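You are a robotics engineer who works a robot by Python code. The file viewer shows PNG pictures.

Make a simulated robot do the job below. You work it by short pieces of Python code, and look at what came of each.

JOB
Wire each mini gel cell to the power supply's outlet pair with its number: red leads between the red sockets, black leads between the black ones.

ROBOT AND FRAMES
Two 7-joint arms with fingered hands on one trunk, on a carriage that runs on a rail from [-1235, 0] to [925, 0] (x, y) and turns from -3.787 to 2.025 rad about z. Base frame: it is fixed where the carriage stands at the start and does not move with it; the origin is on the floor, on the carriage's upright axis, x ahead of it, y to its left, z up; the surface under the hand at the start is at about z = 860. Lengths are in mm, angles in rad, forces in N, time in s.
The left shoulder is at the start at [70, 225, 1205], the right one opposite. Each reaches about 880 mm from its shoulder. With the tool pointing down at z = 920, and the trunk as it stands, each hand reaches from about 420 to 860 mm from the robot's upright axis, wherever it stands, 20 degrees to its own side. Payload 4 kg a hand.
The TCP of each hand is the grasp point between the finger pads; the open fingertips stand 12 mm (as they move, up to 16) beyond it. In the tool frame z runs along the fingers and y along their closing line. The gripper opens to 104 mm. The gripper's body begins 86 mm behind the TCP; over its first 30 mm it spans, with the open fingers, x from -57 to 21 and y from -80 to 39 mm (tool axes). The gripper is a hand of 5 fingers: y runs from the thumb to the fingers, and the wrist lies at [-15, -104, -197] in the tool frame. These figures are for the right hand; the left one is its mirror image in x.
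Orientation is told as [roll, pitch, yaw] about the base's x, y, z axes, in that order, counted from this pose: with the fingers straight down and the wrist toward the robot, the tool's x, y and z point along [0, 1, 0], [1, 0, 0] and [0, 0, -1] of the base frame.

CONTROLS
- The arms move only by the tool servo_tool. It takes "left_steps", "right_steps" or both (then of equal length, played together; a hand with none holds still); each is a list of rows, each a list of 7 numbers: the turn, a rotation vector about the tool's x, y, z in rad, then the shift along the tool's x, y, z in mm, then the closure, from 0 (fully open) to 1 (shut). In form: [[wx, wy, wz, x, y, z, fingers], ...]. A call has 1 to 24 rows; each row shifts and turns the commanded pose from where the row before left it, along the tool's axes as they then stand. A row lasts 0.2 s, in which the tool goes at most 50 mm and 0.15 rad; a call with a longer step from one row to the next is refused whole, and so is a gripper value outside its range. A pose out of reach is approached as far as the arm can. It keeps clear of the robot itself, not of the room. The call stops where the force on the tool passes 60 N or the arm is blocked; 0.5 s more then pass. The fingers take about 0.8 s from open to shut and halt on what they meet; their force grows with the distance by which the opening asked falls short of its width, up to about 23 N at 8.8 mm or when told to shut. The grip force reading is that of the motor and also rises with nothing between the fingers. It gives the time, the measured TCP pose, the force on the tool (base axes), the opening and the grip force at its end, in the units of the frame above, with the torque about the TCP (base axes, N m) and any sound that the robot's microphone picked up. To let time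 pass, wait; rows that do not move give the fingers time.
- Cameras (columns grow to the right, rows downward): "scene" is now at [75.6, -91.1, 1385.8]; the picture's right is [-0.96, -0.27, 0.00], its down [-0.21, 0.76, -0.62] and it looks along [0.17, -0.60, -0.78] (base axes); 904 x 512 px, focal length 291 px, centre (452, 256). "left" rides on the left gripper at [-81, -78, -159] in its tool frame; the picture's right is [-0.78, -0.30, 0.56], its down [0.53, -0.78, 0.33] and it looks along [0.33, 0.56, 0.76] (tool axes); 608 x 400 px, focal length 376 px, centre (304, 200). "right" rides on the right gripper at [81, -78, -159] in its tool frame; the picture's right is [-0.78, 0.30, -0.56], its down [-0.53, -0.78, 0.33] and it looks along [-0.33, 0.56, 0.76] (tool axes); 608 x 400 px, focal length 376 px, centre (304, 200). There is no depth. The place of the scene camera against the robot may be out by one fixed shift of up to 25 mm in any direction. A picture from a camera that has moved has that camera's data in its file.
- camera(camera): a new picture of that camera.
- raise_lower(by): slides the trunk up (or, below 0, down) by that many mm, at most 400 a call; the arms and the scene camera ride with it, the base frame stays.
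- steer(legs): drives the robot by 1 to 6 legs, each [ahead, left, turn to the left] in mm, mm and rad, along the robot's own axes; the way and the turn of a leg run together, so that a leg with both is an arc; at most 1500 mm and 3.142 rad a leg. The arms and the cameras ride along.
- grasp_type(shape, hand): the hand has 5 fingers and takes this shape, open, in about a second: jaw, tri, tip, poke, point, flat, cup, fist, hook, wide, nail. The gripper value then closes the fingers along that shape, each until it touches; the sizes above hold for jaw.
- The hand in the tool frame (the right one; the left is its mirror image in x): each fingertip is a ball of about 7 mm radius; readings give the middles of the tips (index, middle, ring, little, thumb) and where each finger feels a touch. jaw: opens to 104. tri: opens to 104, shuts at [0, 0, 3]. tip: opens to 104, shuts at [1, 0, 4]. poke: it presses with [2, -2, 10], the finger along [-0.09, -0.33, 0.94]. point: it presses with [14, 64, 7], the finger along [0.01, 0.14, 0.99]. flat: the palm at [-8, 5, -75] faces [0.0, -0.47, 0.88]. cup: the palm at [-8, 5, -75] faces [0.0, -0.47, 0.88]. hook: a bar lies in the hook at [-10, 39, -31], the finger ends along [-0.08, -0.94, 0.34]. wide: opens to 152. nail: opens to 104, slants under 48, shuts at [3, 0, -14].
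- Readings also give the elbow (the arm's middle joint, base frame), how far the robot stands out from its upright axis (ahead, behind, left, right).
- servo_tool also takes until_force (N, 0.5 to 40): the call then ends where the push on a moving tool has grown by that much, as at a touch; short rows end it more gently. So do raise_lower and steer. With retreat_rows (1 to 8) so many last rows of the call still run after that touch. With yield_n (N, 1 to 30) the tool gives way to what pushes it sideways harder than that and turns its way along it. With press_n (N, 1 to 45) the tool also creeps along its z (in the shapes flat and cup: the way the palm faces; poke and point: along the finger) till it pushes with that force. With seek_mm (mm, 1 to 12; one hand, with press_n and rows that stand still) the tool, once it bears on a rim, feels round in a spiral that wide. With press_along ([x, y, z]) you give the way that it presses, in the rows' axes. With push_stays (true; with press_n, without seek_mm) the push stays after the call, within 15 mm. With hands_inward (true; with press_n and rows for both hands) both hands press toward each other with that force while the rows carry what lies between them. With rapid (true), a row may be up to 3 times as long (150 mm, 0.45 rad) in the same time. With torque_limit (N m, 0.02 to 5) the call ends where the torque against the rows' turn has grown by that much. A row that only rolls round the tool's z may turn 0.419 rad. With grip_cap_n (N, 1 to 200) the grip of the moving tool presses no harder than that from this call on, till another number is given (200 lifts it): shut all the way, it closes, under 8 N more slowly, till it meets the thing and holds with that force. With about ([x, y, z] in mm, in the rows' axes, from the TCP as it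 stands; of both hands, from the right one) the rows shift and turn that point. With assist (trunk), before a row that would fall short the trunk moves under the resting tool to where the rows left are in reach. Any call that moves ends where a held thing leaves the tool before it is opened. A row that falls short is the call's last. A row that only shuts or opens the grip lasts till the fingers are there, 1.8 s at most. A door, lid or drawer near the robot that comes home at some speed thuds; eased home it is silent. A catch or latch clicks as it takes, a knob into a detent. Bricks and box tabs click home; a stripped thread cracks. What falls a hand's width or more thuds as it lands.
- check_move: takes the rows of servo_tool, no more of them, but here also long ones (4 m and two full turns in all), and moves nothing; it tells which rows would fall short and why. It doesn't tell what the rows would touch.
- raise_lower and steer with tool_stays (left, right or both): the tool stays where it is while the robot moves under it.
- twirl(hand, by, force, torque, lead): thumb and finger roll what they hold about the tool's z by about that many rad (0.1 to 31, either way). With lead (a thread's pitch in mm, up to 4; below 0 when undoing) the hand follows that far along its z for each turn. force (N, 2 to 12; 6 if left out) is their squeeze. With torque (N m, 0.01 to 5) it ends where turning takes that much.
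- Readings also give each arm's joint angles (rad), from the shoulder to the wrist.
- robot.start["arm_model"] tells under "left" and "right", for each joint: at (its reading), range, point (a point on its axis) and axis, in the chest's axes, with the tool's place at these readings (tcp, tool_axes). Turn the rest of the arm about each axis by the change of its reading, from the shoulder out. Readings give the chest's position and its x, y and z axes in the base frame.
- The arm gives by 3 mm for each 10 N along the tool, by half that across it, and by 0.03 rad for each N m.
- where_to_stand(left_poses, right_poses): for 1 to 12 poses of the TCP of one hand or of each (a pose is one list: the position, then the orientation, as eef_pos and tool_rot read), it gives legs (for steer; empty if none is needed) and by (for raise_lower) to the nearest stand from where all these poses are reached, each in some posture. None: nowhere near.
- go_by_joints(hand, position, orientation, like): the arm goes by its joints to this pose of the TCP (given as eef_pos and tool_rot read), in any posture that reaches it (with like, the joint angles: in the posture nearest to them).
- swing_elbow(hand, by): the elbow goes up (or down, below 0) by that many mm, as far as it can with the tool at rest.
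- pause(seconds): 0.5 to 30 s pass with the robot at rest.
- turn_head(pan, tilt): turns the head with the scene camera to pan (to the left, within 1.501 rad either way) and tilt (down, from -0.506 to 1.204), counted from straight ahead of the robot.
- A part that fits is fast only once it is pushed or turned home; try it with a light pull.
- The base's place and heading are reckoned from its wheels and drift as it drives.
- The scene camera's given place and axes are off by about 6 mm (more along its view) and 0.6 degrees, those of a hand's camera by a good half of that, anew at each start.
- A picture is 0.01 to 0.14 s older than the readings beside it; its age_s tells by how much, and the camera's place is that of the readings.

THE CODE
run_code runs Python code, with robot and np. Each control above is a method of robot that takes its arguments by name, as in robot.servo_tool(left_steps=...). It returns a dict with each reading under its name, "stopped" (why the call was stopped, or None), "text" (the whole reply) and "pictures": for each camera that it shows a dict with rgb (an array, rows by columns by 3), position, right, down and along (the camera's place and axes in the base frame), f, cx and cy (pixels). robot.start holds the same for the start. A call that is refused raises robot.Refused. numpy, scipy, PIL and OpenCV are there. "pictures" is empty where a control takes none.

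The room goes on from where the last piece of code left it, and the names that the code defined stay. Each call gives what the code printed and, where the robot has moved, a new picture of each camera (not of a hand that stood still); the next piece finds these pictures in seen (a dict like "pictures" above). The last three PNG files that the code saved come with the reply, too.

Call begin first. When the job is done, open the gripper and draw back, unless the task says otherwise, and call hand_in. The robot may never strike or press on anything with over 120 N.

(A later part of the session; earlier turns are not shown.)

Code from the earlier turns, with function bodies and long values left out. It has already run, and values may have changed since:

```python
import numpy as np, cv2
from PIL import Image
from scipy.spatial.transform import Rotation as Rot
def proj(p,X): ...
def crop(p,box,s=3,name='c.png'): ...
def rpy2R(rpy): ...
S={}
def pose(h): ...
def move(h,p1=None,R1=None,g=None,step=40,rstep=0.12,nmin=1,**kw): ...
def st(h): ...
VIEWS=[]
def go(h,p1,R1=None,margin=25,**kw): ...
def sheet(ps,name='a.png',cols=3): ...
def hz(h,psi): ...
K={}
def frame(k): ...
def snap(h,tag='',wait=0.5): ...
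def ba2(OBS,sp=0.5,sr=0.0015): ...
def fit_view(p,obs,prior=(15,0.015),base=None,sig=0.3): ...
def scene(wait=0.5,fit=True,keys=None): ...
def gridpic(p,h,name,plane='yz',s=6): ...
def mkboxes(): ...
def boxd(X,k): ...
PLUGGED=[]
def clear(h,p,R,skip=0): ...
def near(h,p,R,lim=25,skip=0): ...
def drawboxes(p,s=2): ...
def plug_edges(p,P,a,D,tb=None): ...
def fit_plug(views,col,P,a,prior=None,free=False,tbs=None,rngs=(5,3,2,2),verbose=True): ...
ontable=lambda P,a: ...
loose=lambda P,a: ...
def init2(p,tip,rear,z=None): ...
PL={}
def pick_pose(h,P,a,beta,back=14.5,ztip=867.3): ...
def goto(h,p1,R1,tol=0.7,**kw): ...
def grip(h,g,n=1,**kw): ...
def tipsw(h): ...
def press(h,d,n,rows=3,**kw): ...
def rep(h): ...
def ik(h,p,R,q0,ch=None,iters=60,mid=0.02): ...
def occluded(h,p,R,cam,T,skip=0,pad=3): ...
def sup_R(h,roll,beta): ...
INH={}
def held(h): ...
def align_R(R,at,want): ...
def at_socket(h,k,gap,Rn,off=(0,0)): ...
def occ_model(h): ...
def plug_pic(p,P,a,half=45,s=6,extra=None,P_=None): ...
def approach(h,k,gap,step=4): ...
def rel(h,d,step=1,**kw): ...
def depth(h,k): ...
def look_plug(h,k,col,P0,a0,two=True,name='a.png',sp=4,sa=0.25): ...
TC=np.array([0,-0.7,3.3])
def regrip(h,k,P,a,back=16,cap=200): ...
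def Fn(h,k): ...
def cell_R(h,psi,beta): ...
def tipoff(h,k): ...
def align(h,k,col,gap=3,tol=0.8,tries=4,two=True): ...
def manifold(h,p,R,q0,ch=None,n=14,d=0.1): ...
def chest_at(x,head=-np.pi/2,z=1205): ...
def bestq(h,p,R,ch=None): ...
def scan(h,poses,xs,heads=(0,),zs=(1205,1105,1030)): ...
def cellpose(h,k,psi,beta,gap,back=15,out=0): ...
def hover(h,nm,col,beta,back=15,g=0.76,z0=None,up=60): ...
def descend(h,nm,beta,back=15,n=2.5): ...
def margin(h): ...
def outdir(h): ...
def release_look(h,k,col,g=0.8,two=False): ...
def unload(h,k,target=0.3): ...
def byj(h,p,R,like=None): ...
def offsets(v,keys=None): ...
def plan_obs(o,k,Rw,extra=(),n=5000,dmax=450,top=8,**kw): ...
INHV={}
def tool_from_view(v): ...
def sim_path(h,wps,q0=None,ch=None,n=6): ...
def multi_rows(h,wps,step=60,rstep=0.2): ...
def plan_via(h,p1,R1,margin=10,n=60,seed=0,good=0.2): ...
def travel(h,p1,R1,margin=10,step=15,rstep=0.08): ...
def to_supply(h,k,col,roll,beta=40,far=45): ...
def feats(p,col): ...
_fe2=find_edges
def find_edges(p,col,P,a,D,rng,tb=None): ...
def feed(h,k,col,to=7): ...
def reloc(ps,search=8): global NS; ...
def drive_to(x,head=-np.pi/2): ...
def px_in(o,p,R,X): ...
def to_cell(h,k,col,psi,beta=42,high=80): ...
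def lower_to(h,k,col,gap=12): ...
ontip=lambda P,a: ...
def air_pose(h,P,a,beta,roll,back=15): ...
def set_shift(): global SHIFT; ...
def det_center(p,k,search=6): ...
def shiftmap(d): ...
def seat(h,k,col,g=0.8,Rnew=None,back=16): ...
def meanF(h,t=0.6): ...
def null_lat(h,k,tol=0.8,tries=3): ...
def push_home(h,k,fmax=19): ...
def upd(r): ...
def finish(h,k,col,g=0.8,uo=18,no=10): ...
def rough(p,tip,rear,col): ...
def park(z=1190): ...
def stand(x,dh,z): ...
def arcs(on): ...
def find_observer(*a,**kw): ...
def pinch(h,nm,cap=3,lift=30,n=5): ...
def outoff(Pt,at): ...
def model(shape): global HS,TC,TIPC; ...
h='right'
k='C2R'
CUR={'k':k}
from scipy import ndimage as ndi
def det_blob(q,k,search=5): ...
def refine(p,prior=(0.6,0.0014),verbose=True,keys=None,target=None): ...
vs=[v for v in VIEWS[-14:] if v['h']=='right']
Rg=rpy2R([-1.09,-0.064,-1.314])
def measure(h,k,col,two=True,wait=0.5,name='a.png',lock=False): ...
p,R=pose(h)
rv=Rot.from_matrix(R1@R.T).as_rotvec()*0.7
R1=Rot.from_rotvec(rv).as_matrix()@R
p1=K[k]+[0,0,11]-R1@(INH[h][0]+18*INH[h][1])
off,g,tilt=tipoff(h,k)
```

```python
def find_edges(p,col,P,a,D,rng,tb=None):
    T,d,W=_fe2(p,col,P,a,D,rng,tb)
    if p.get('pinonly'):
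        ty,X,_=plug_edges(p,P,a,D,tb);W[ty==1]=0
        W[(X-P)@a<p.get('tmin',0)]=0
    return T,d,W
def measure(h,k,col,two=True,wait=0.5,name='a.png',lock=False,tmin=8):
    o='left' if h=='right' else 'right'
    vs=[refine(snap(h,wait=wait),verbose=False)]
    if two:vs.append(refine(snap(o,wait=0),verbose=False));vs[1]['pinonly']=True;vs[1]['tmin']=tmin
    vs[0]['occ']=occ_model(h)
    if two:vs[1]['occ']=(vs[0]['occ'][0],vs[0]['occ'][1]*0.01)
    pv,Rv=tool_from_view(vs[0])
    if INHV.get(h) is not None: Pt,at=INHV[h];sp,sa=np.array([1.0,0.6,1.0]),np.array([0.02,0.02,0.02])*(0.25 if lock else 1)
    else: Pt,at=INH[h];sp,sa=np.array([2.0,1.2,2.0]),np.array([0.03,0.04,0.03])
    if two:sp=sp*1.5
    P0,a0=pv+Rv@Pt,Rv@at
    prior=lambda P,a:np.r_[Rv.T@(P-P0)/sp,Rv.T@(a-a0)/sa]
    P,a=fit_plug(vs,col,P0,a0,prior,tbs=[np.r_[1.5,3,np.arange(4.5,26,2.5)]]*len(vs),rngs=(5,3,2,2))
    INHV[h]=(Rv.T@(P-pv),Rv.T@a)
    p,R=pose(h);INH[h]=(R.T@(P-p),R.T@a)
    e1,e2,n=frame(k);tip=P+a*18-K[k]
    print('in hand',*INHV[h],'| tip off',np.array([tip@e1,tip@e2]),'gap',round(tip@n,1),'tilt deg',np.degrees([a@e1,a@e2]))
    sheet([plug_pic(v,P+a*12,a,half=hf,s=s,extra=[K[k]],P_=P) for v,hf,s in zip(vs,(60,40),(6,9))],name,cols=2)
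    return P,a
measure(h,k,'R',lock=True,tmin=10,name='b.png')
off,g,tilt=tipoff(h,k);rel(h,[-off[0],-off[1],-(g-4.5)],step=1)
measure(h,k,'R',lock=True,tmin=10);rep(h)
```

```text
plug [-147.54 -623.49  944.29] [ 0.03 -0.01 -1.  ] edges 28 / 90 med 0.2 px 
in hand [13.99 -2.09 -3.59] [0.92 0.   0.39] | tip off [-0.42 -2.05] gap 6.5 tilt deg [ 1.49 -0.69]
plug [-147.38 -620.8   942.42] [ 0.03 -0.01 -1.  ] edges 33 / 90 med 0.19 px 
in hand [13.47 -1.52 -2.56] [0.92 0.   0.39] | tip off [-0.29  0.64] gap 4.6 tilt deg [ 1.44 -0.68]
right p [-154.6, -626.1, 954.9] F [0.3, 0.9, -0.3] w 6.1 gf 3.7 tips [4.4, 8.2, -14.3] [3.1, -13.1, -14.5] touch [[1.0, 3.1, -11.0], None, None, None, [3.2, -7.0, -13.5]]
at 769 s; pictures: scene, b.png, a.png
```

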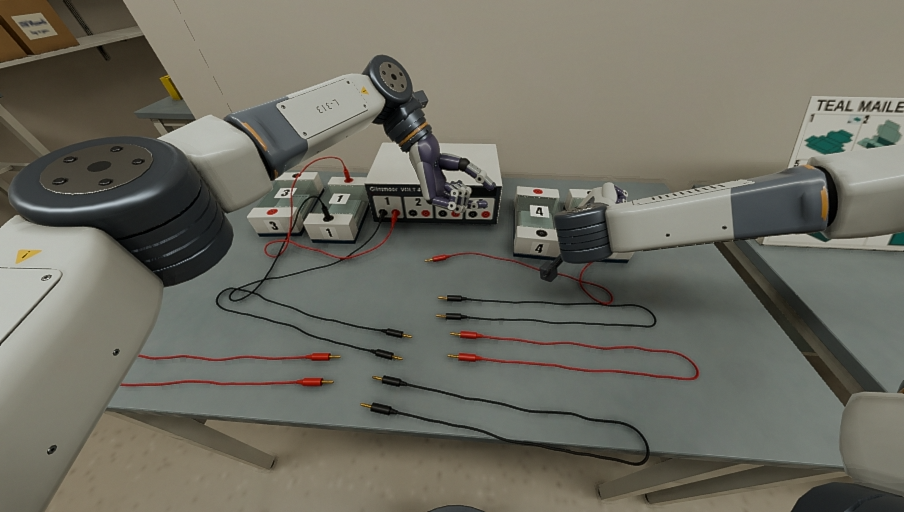

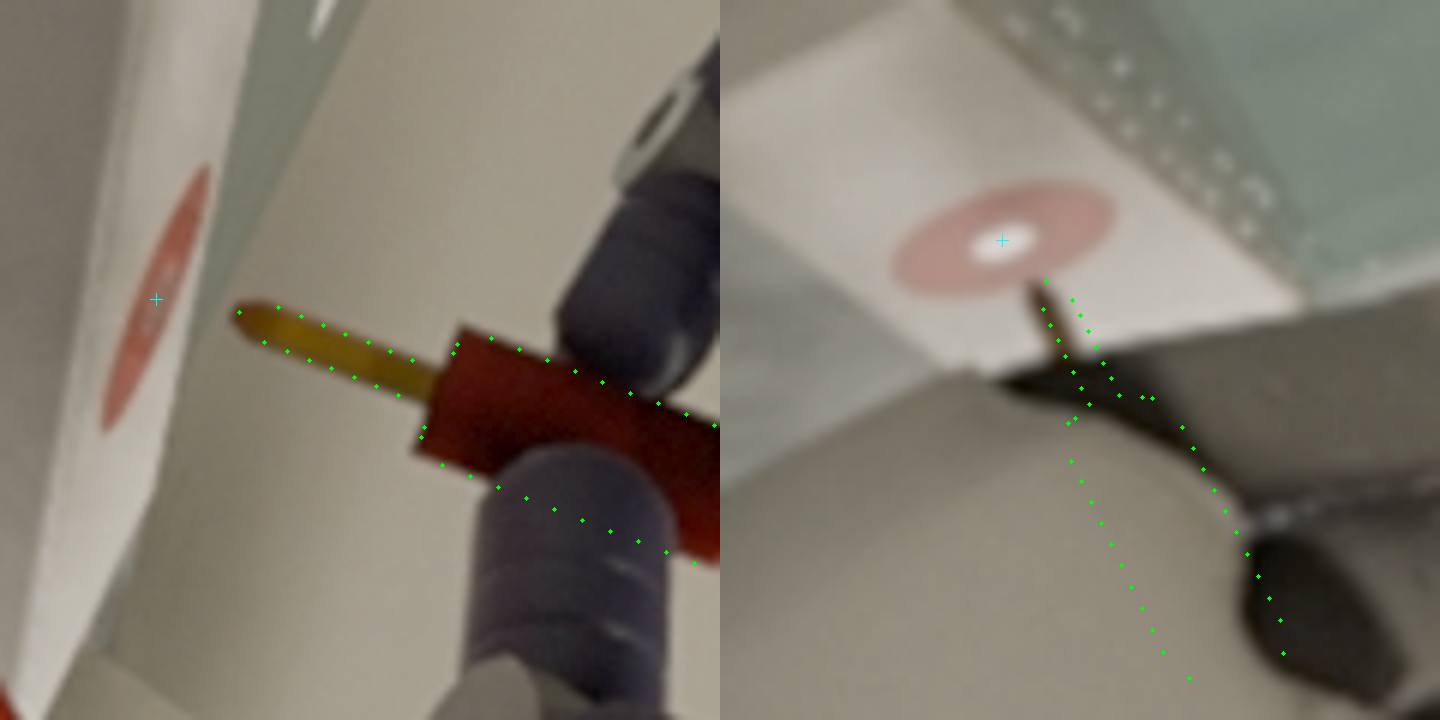

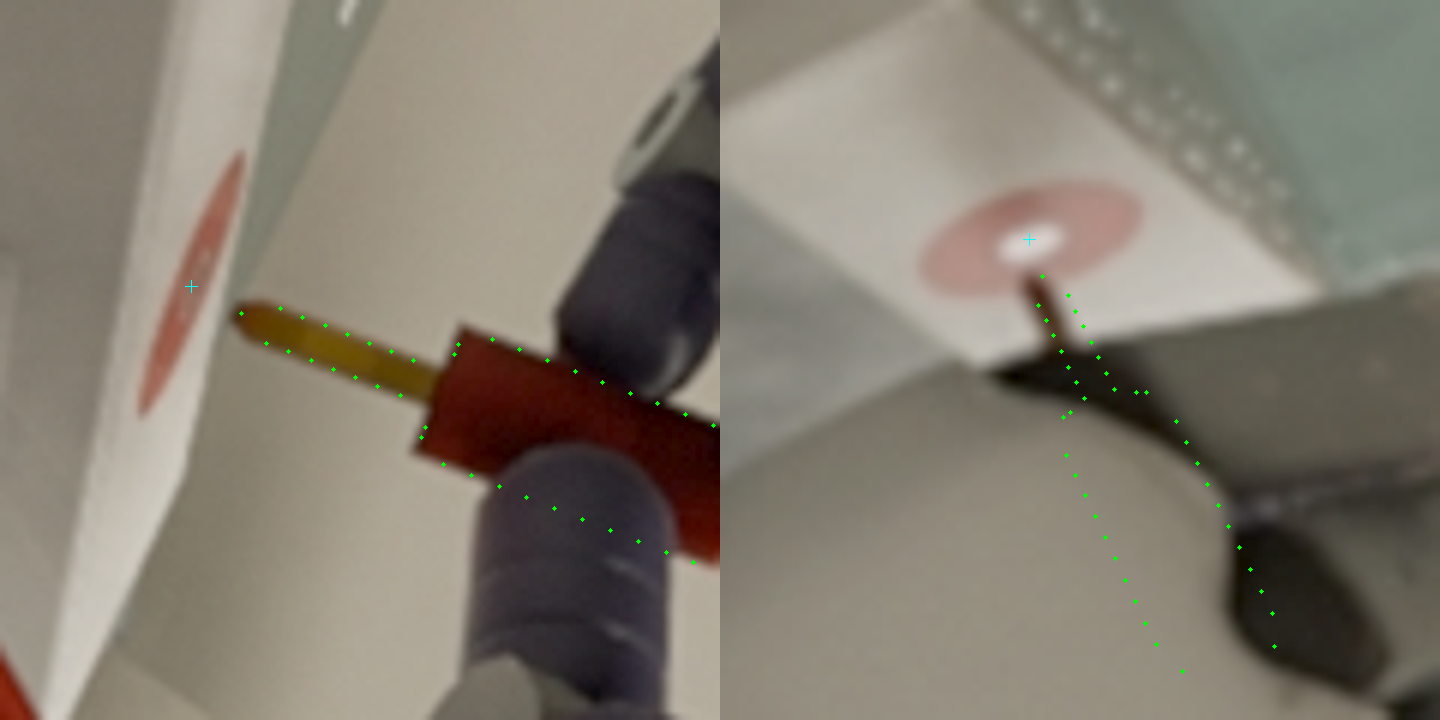

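```python
def ridge(v,P,a,ts=np.arange(10,15.1,1.0),w=4.5):
    # sideways shift (px) of the pin's centre line in view v against the model
    u0,u1=proj(v,P+a*8),proj(v,P+a*16);t=(u1-u0)/np.linalg.norm(u1-u0);nn=np.array([-t[1],t[0]])
    im=v['rgb'].astype(float);sh=0;hw=1.55*np.linalg.norm(proj(v,P+np.cross(a,P-v['position'])/np.linalg.norm(np.cross(a,P-v['position'])))-proj(v,P))
    w=hw+2.6
    for it in range(4):
        s=np.linspace(-w,w,41)+sh;out=[]
        for tt in ts:
            U=proj(v,P+a*tt)+s[:,None]*nn-0.5
            pr=np.stack([ndi.map_coordinates(im[...,c],[U[:,1],U[:,0]],order=1) for c in range(3)],1)
            bg=pr[:3].mean(0)+(pr[-3:].mean(0)-pr[:3].mean(0))*np.linspace(0,1,41)[:,None]
            d=np.linalg.norm(pr-bg,axis=1);d=np.clip(d-0.3*d.max(),0,None)
            out.append(((d*s).sum()/d.sum(),d.max()))
        out=np.array(out);sh=np.median(out[:,0])
    return sh,nn,out[:,0].std(),np.median(out[:,1])
def measure(h,k,col,two=True,wait=0.5,name='a.png',lock=False,tmin=10):
    o='left' if h=='right' else 'right'
    vs=[refine(snap(h,wait=wait),verbose=False)]
    vs[0]['occ']=occ_model(h)
    pv,Rv=tool_from_view(vs[0])
    if INHV.get(h) is not None: Pt,at=INHV[h];sp,sa=np.array([0.6,0.5,0.6]),np.array([0.02,0.02,0.02])*(0.25 if lock else 1)
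    else: Pt,at=INH[h];sp,sa=np.array([1.5,1.2,1.5]),np.array([0.02,0.04,0.02])
    P0,a0=pv+Rv@Pt,Rv@at
    prior=lambda P,a:np.r_[Rv.T@(P-P0)/sp,Rv.T@(a-a0)/sa]
    P,a=fit_plug(vs,col,P0,a0,prior,tbs=[np.r_[1.5,3,np.arange(4.5,26,2.5)]],rngs=(5,3,2,2))
    INHV[h]=(Rv.T@(P-pv),Rv.T@a)
    if two:
        v=refine(snap(o,wait=0),verbose=False);vs.append(v)
        ts=np.arange(tmin,15.1,1.0);sh,nn,sd,con=ridge(v,P,a,ts);ray=P+a*13-vs[0]['position'];ray/=np.linalg.norm(ray)
        gain=(proj(v,P+a*13+ray)-proj(v,P+a*13))@nn;d=sh/gain
        print('  observer: shift px',round(sh,2),'sd',round(sd,2),'contrast',round(con),'gain',round(gain,2),'-> depth',round(d,2))
        if sd<0.6 and con>12 and abs(d)<7:P=P+ray*d
        else:print('  observer NOT used')
    p,R=pose(h);INH[h]=(R.T@(P-p),R.T@a)
    e1,e2,n=frame(k);tip=P+a*18-K[k]
    print('in hand',*INHV[h],'| tip off',np.array([tip@e1,tip@e2]),'gap',round(tip@n,1),'tilt deg',np.degrees([a@e1,a@e2]))
    sheet([plug_pic(v,P+a*12,a,half=hf,s=s,extra=[K[k]],P_=P) for v,hf,s in zip(vs,(60,40),(6,9))],name,cols=2)
    return P,a
measure(h,k,'R',lock=True,tmin=11,name='b.png')
off,g,tilt=tipoff(h,k);rel(h,[-off[0],-off[1],0],step=1)
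measure(h,k,'R',lock=True,tmin=11);rep(h)
```

```text
plug [-147.4  -620.9   942.43] [ 0.03 -0.01 -1.  ] edges 26 / 45 med 0.18 px 
  observer: shift px -1.3 sd 0.09 contrast 158 gain 0.87 -> depth -1.5
in hand [13.49 -1.5  -2.48] [0.92 0.   0.39] | tip off [0.85 1.5 ] gap 4.8 tilt deg [ 1.44 -0.69]
plug [-146.87 -621.59  942.59] [ 0.03 -0.01 -1.  ] edges 28 / 45 med 0.19 px 
  observer: shift px -0.84 sd 0.08 contrast 170 gain 0.87 -> depth -0.97
in hand [13.31 -1.38 -2.33] [0.92 0.   0.39] | tip off [1.02 0.47] gap 4.9 tilt deg [ 1.61 -0.71]
right p [-155.4, -626.8, 953.6] F [0.1, -0.5, 0.8] w 6.1 gf 3.8 tips [4.4, 8.2, -14.3] [3.1, -13.1, -14.5] touch [[3.0, 3.3, -11.5], None, None, None, [3.5, -6.8, -12.8]]
at 771 s; pictures: scene, b.png, a.png
```

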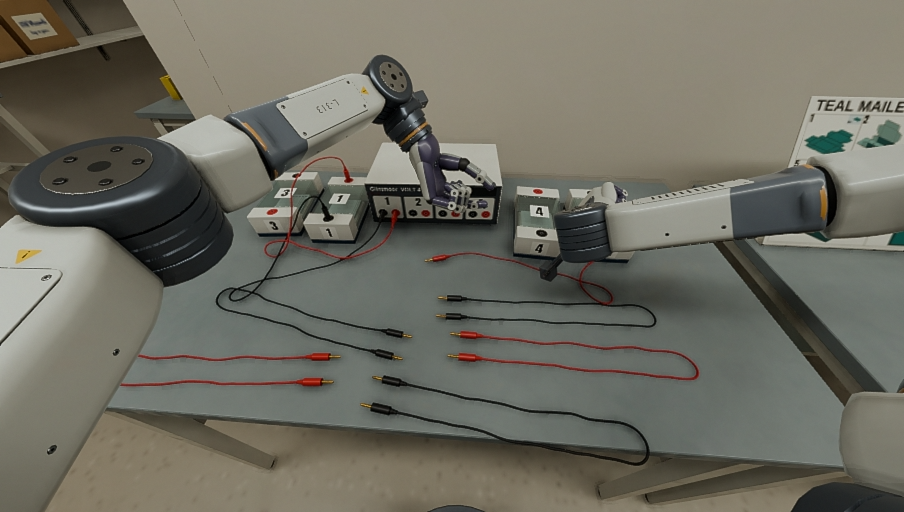

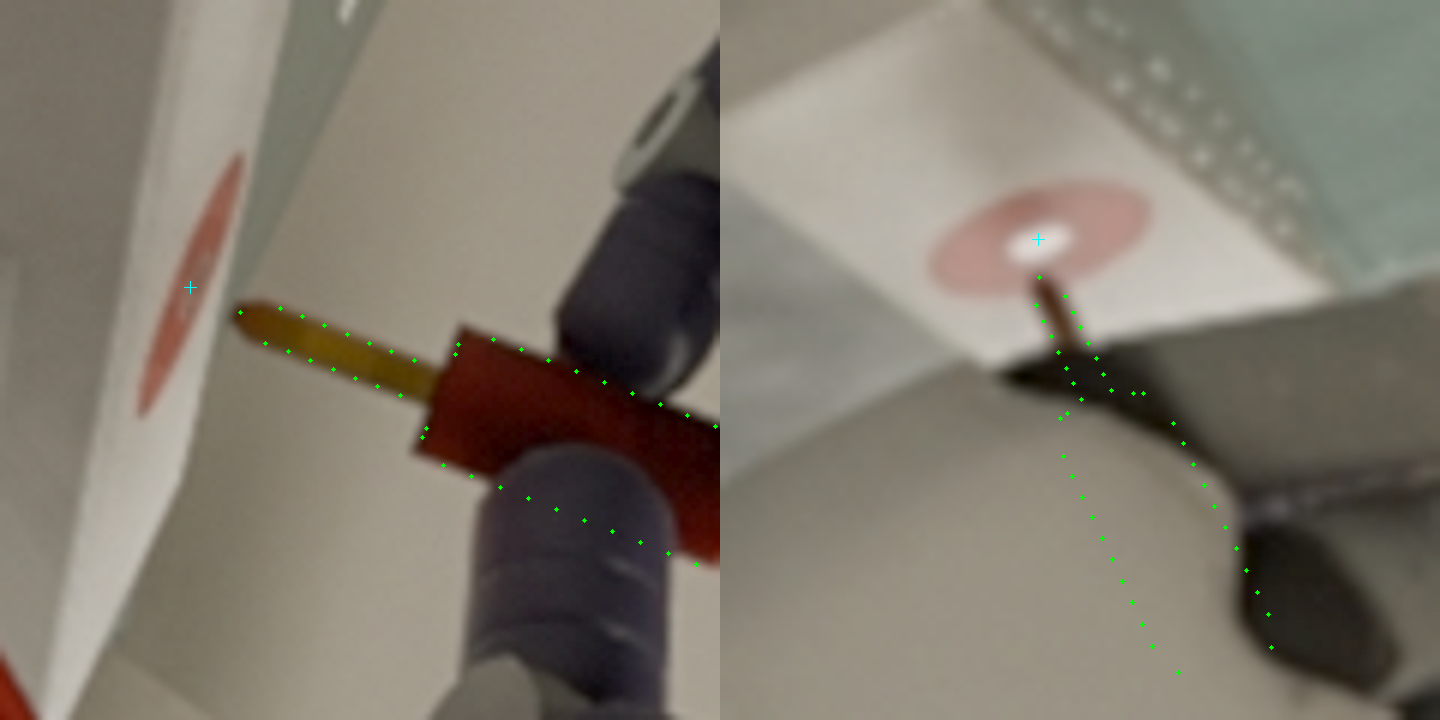

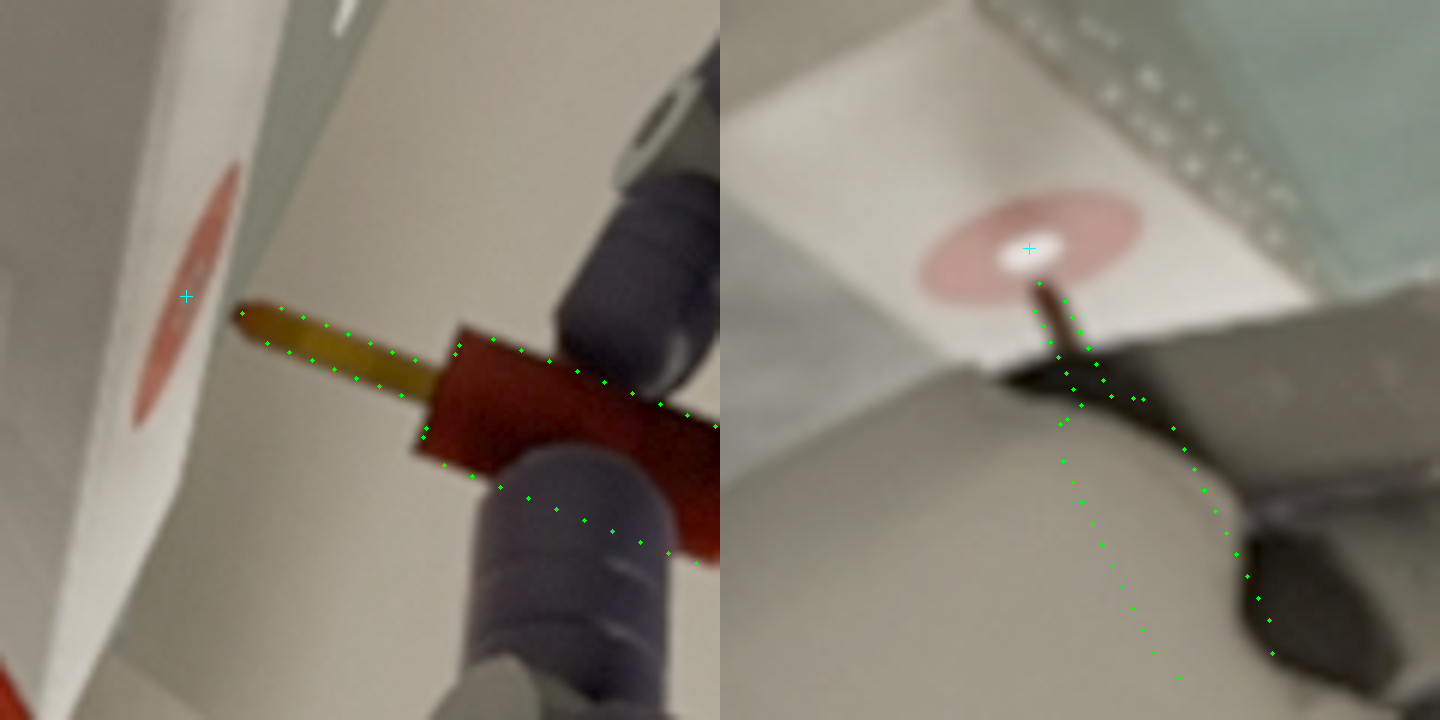

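```python
print(feed(h,k,'R'));rep(h);print(near(h,*pose(h),lim=40))
```

```text
STOP stopped in row 11 (right hand): the force on the tool changed by as much as was asked; the commanded pose now lies on the row's line, as far along as the tool got
  by pose: tip off [0.72 0.87] depth 5.5 Fn 0.4
plug [-147.19 -621.3   932.66] [ 0.04 -0.03 -1.  ] edges 14 / 45 med 0.11 px 
shoulder gap 12.9 tilt deg [ 2.48 -1.62]
right p [-156.5, -627.0, 941.8] F [1.5, 0.1, 4.3] w 5.4 gf 9.0 tips [4.3, 7.8, -14.3] [2.1, -12.6, -15.2] touch [[0.9, 3.0, -10.2], None, None, None, [1.1, -7.2, -10.6]]
  by pose: tip off [-0.6  -0.75] depth 6.7 Fn 4.3
12.86834970810105
right p [-156.5, -627.0, 941.8] F [1.5, 0.1, 4.3] w 5.4 gf 9.0 tips [4.3, 7.8, -14.3] [2.1, -12.6, -15.2] touch [[0.9, 3.0, -10.2], None, None, None, [1.1, -7.2, -10.6]]
{'c2': (18, 1), 'c4': (33, 6)}
at 777 s; pictures: scene, right, b.png
```

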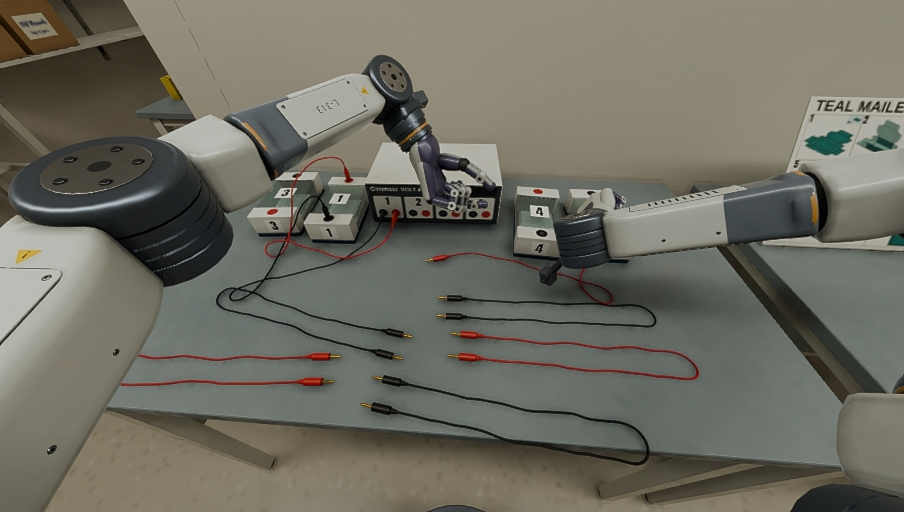

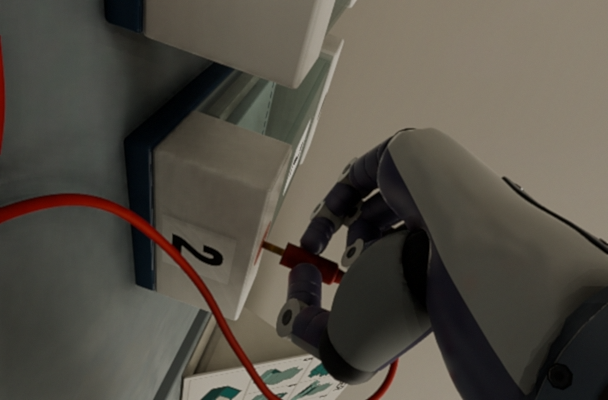

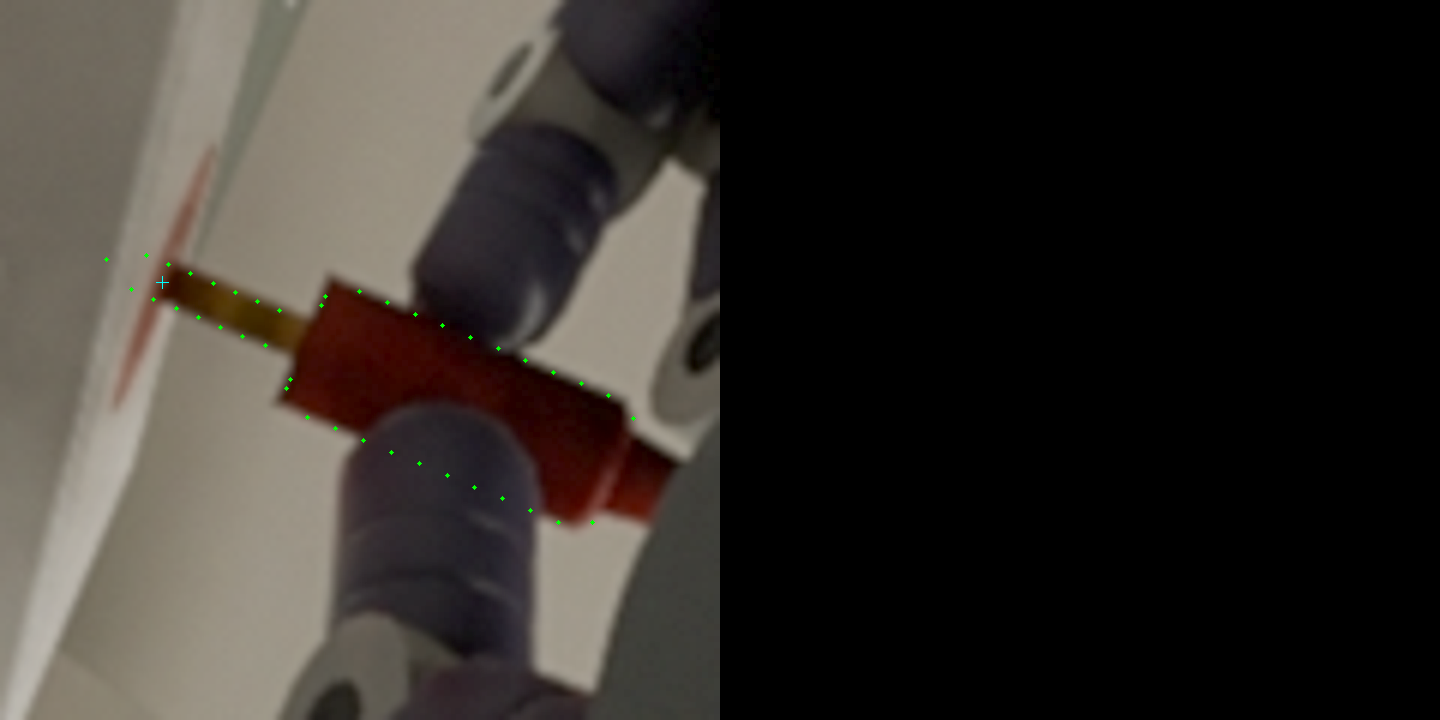

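```python
print(seat(h,k,'R',g=0.8,Rnew=cell_R(h,15,35)));rep(h);print(PLUGGED)
```

```text
right p [-158.7, -626.8, 940.6] F [0.2, -0.2, 0.4] w 22.2 gf 0.0 tips [2.5, 18.5, -14.2] [2.3, -20.0, -14.0] touch None
(no landmarks in right view)
plug [-147.21 -622.44  931.49] [ 0.06  0.01 -1.  ] edges 25 / 45 med 0.17 px 
shoulder gap 11.7 tilt deg [3.31 0.36]
centre err [0.03 0.07 0.41]
right p [-160.5, -626.7, 941.2] F [0.9, -1.3, 0.2] w 6.4 gf 7.1 tips [4.0, 9.1, -14.5] [3.0, -13.4, -14.8] touch [[4.3, 5.4, -13.6], None, None, None, [2.7, -6.7, -14.4]]
right p [-160.6, -626.3, 941.2] F [0.6, -2.3, -0.1] w 5.5 gf 23.1 tips [2.9, 8.0, -12.7] [3.3, -11.2, -16.0] touch [[3.8, 6.9, -12.4], None, None, None, [3.3, -5.4, -15.8]]
   gap 13.2 F 2.6 lat [-0.06 -1.43] gf 23.0 thumb [1.6, -11.1, -16.6]
   gap 9.5 F 2.6 lat [ 0.  -0.9] gf 23.2 thumb [1.6, -11.1, -16.6]
   gap 6.5 F 2.7 lat [ 0.46 -0.99] gf 22.6 thumb [2.9, -10.3, -15.6]
   gap 6.2 F 5.3 lat [ 0.34 -0.56] gf 22.9 thumb [1.5, -11.0, -15.6]
   gap 5.5 F 7.2 lat [-0.68 -0.71] gf 23.3 thumb [1.5, -11.0, -15.6]
snapped True
unload [(7.6, 15.2), (3.2, 15.6), (3.1, 15.6), (0.9, 14.5)]
(no landmarks in right view)
True
right p [-143.2, -622.0, 944.9] F [-0.3, 0.1, -0.4] w 21.4 gf 0.1 tips [1.9, 18.0, -13.8] [3.2, -17.4, -15.0] touch None
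['S1B', 'C1B', 'S1R', 'C1R', 'C2R']
at 804 s; pictures: scene, right, b.png, f.png
```

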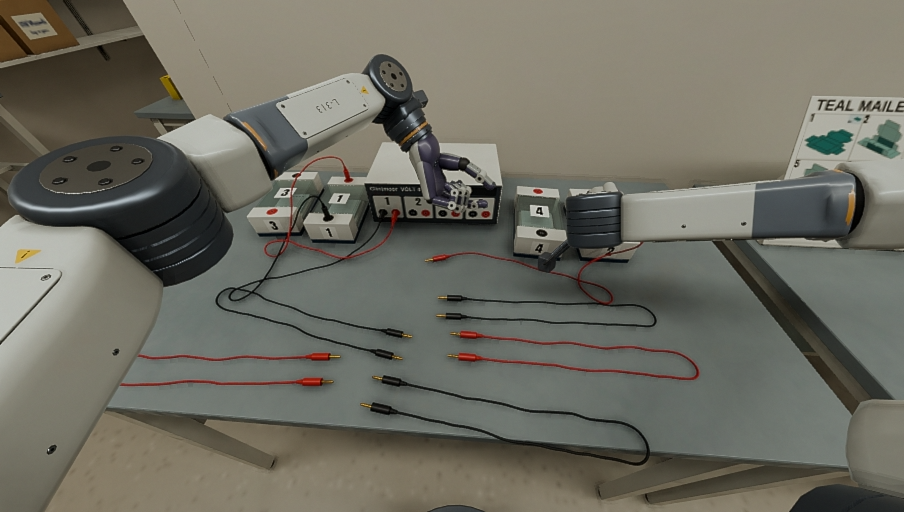

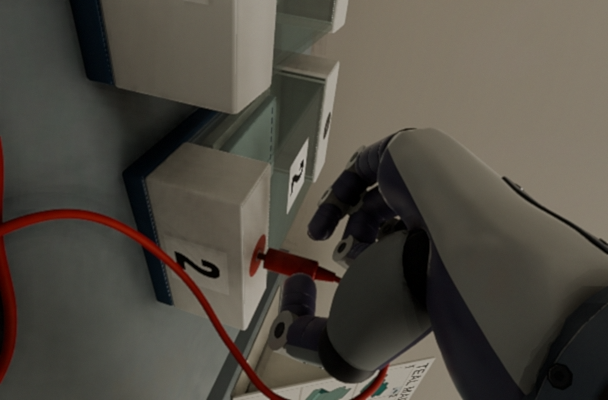

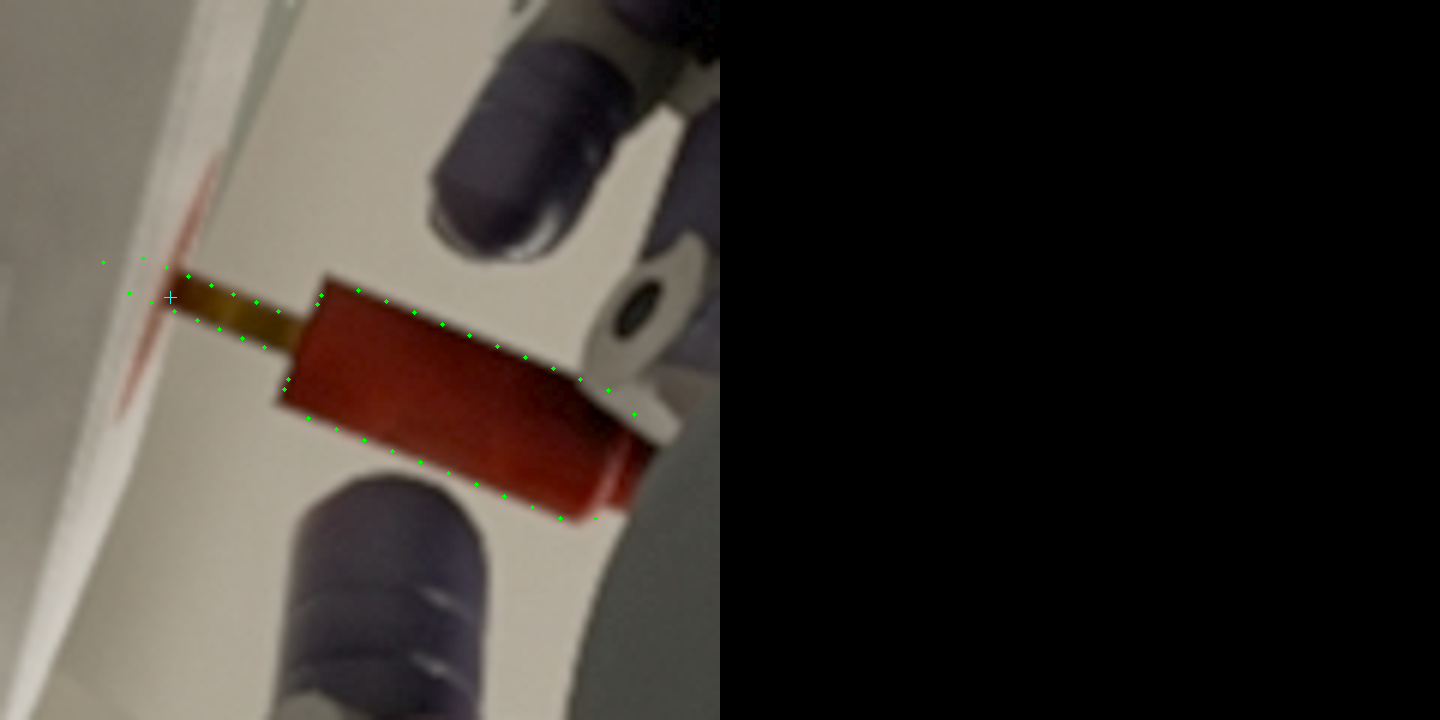

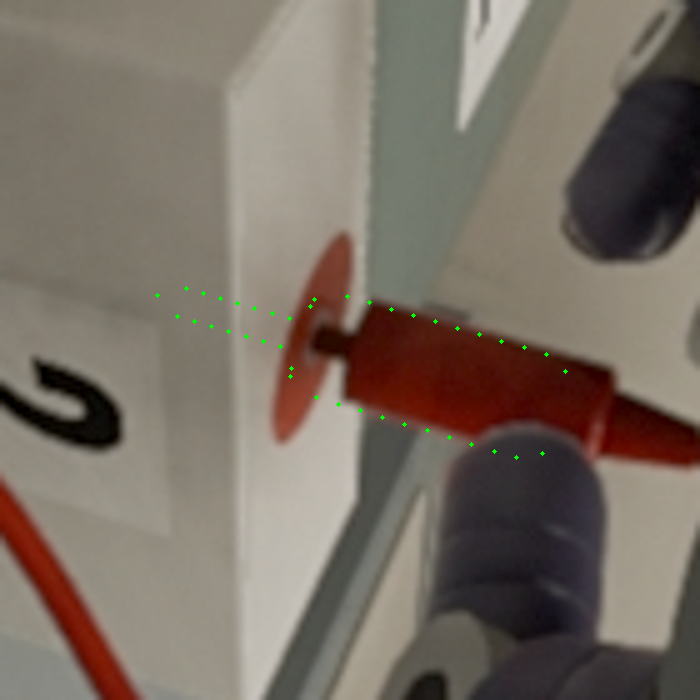

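```python
def push_home(h,k,fmax=19,fend=11):
    e1,e2,n=frame(k);CUR['snap']=False
    F=null_lat(h,k);last=99
    for i in range(18):
        st_=2.4 if F@n<7 else 1.6
        r=rel(h,-n*st_,step=0.8,until_force=9)
        if 'heard' in r['text']:print('   ',[l for l in r['text'].split('\n') if 'heard' in l])
        if r['stopped'] and 'left the tool' in r['stopped']:break
        F=meanF(h,0.5);L=F-n*(F@n)
        P,a=held(h);gap=(P-K[k])@n
        print('   gap',round(gap,1),'F',round(F@n,1),'lat',np.array([F@e1,F@e2]),'gf',S[h+'_finger_force'],'snap',CUR['snap'])
        if F@n>fend and gap<0.3:break
        if F@n>fmax:break
        if np.linalg.norm(L)>0.9:
            d=L*0.35;d*=min(1,1.0/np.linalg.norm(d));r=rel(h,d)
    return CUR['snap'] or gap<0.5
PLUGGED.remove('C2R');CUR={'k':k,'in':True}
P,a=look_plug(h,k,'R',K[k]+[0,0,5],np.array([0,0,-1.]),two=False,name='b.png',sa=0.03)
p,R=pose(h);c=P-a*16
move(h,c-R@TC+[0,0,3],R,step=5)
regrip(h,k,P,a,back=16)
print(push_home(h,k));finish(h,k,'R')
```

```text
plug [-146.71 -621.57  925.5 ] [ 0.01  0.   -1.  ] edges 22 / 45 med 0.15 px 
shoulder gap 5.7 tilt deg [0.52 0.01]
centre err [-0.28 -0.85 -0.07]
right p [-159.5, -625.0, 935.0] F [0.1, -0.5, -0.2] w 9.8 gf 7.3 tips [4.3, 10.9, -14.2] [2.6, -11.5, -16.6] touch [[2.5, 6.2, -14.3], None, None, None, [2.3, -5.1, -14.0]]
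right p [-158.9, -625.6, 935.8] F [-0.2, -1.5, 1.0] w 7.5 gf 22.9 tips [4.3, 10.9, -14.2] [2.9, -10.3, -15.0] touch [[5.3, 5.9, -11.0], None, None, None, [2.9, -4.7, -13.7]]
   gap 5.3 F 5.0 lat [0.58 0.09] gf 22.6 snap False
   gap 3.4 F 8.0 lat [-0.23 -0.08] gf 23.0 snap False
   gap 3.3 F 10.5 lat [-0.28  0.74] gf 22.8 snap False
   gap 1.1 F 12.1 lat [-1.35  0.86] gf 22.8 snap False
SOUND heard: snap
    ['heard: snap']
   gap -0.7 F 8.6 lat [0.52 0.77] gf 23.1 snap True
   gap -1.0 F 11.4 lat [-1.15  0.25] gf 23.4 snap True
True
unload [(11.6, 9.3), (5.7, 9.7), (2.6, 10.2), (0.1, 9.7)]
(no landmarks in right view)
at 827 s; pictures: scene, right, b.png, f.png
```

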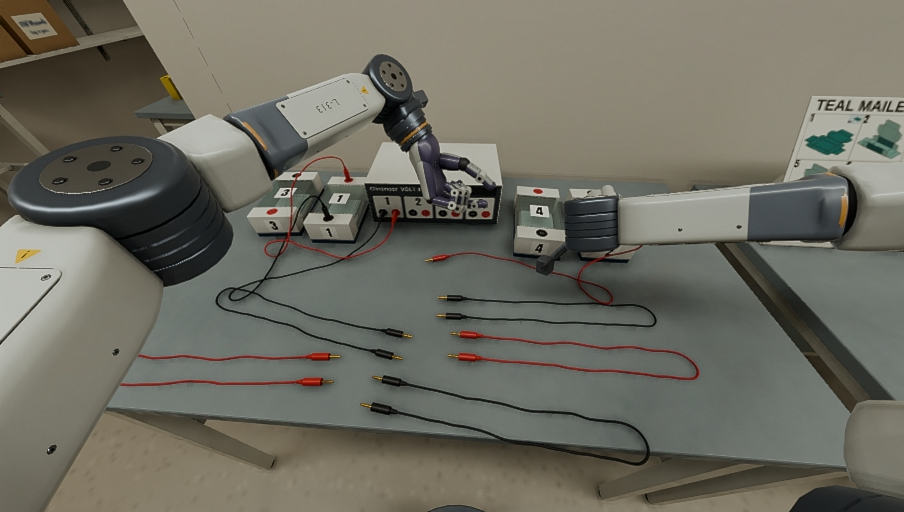

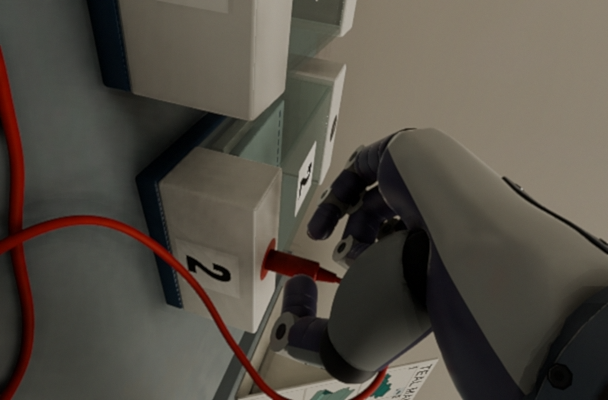

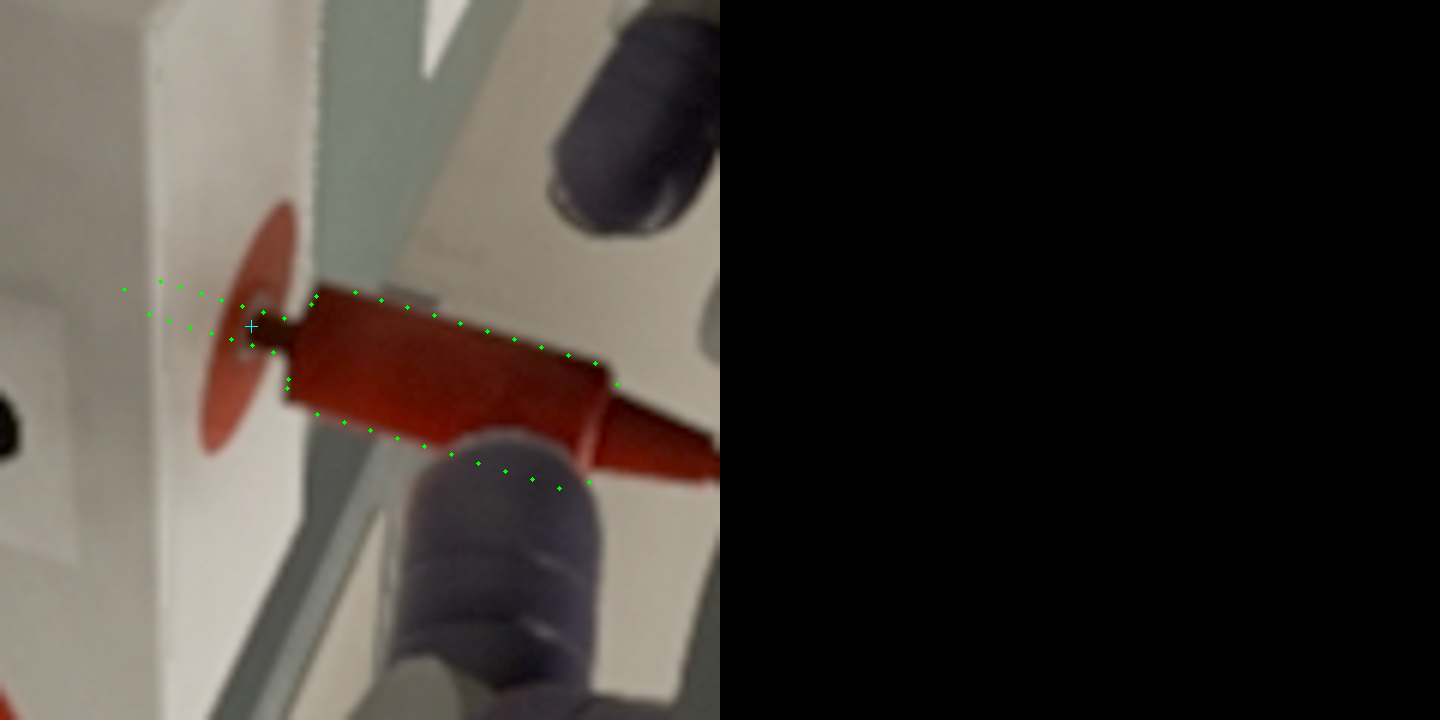

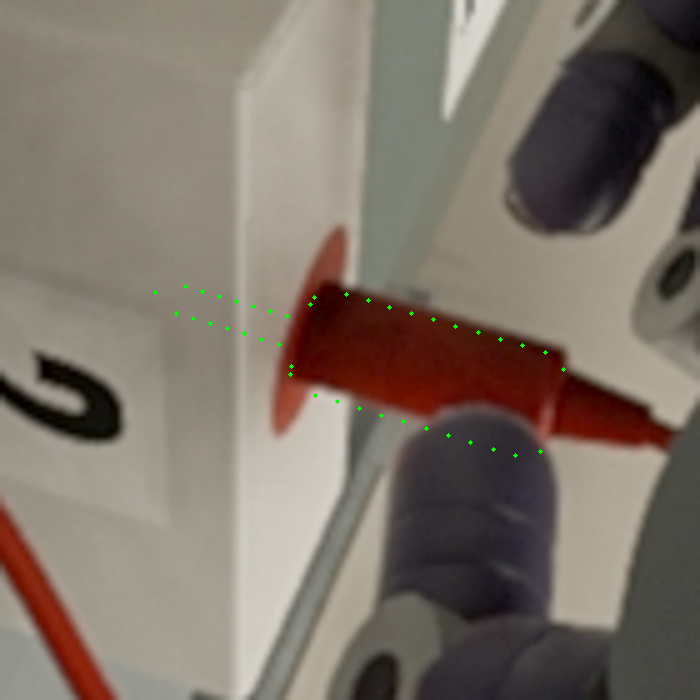

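```python
print(PLUGGED)
rel(h,hz(h,5)*45+[0,0,25],step=10);rep(h)
rel(h,hz(h,15)*30+[0,0,60],step=20)
r=travel('left',[480,-440,1120],rpy2R([0,0.3,-1.2]),margin=30,step=35,rstep=0.13);st('left')
p1,R1=pick_pose(h,*PL['a'],32,ztip=870)
r=travel(h,p1+[0,0,75],R1,margin=25,step=30,rstep=0.12);st(h)
pl=refine(snap(h));crop(pl,(0,0,608,400),2,'r.png');print(proj(pl,PL['a'][0]))
```

```text
['S1B', 'C1B', 'S1R', 'C1R', 'C2R']
right p [-95.0, -618.0, 962.9] F [0.6, -0.7, -0.2] w 21.2 gf 0.0 tips [3.0, 18.3, -14.4] [2.2, -18.8, -15.0] touch None
path score 0.36 via []
left [483.7, -440.0, 1119.3] [-0.001, 0.296, -1.2] F [0.1, 0.0, 0.0] w 22.8 gf 0.0 q [2.173, 0.794, -1.768, 1.705, -1.41, 1.55, -2.194] elb [642.8, -125.9, 1273.0]
path score 0.35 via []
right [221.8, -610.1, 932.5] [0.565, 0.003, -1.017] F [-0.1, -0.8, -0.1] w 21.2 gf 0.0 q [1.515, 0.831, -1.62, 1.691, -1.62, 0.658, -2.327] elb [-217.7, -436.9, 1119.8]
(no landmarks in right view)
[283.32 303.74]
at 836 s; pictures: scene, right, left, r.png
```

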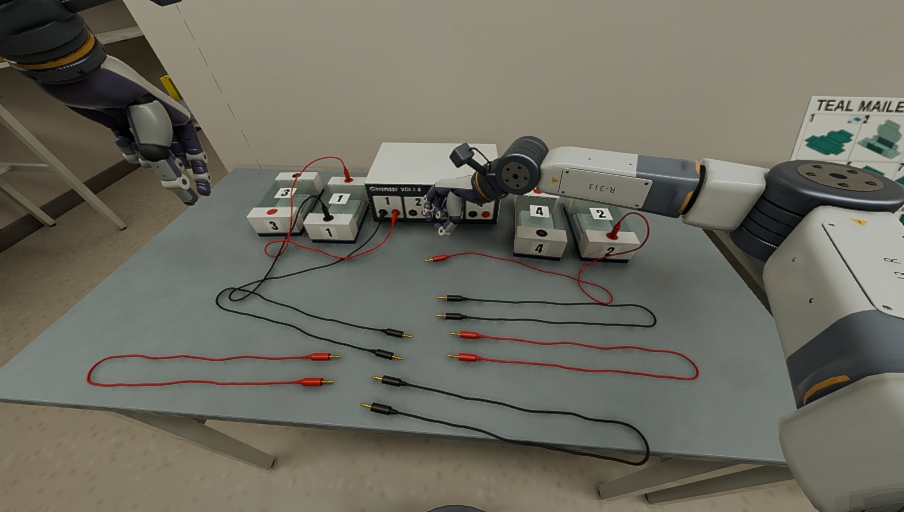

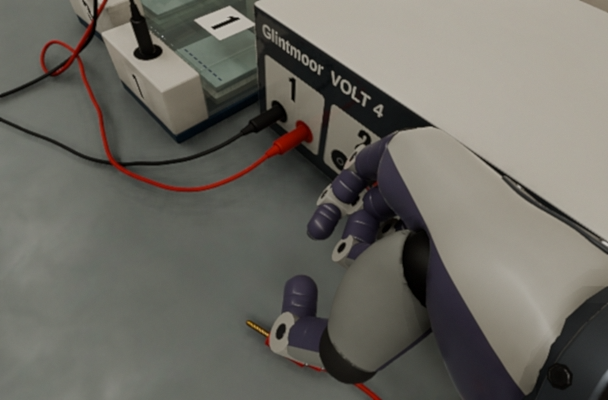

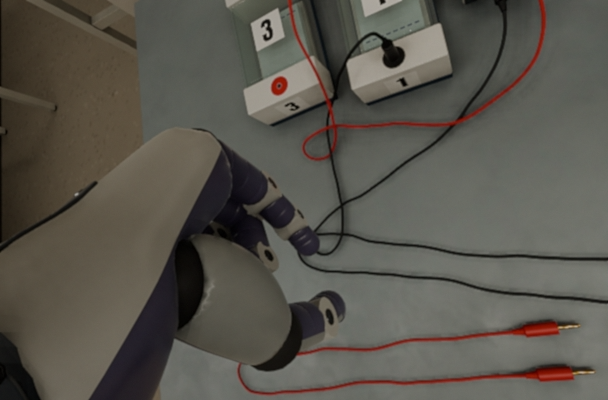

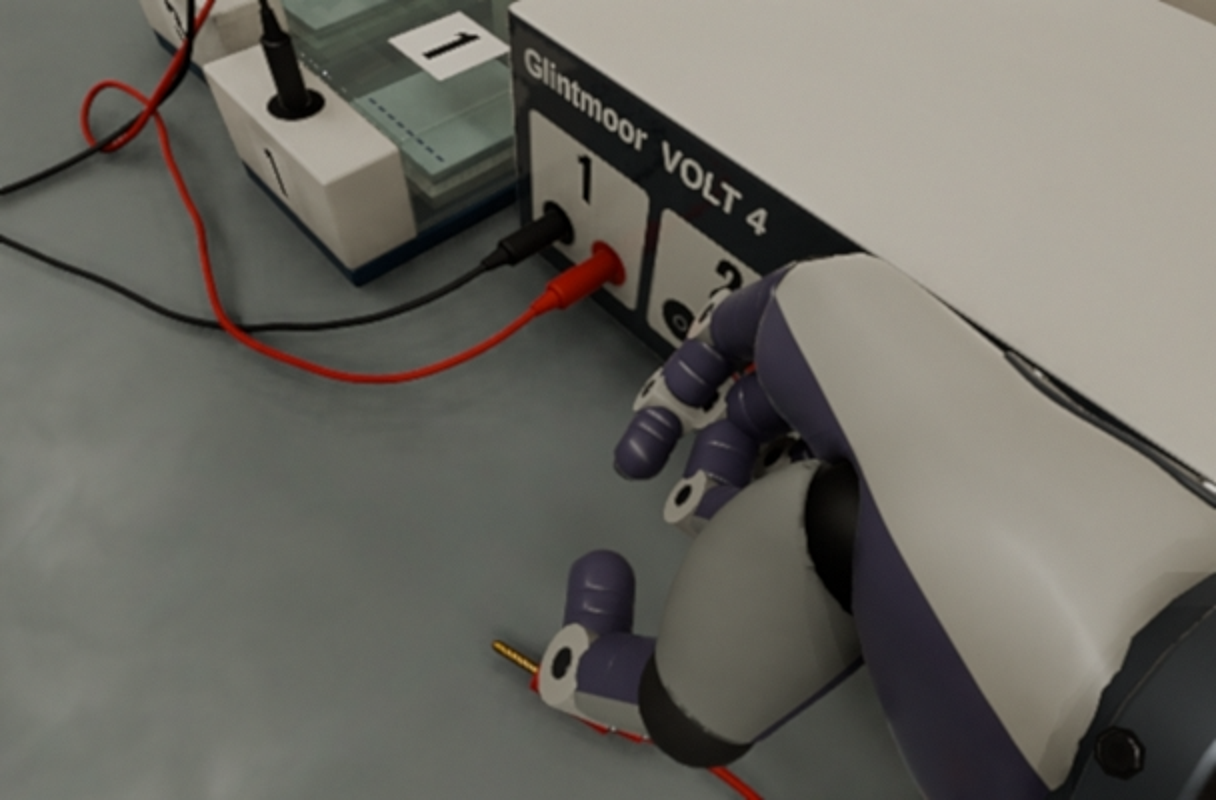

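```python
sc=scene()
PL['a']=rough(sc,(425.5,261),(447.5,257),'R');print(PL['a'])
pl=hover(h,'a','R',33)
```

```text
scene fit 11 0.07 [-1.27  1.51 -1.19]
plug [ 217.69 -584.3   865.8 ] [ 0.94  0.33 -0.  ] edges 43 / 43 med 0.2 px 
(array([ 217.69, -584.3 ,  865.8 ]), array([ 0.94,  0.33, -0.  ]))
clear {'table': (3, 7)}
view 180 ['S2B', 'S2R', 'S4B', 'S4R'] d [ 1.63  0.68  0.83 -1.08  1.11  0.38] 0.07
plug [ 218.26 -583.07  865.8 ] [ 0.94  0.33 -0.01] edges 31 / 43 med 0.19 px
at 840 s; pictures: scene, right, h.png
```

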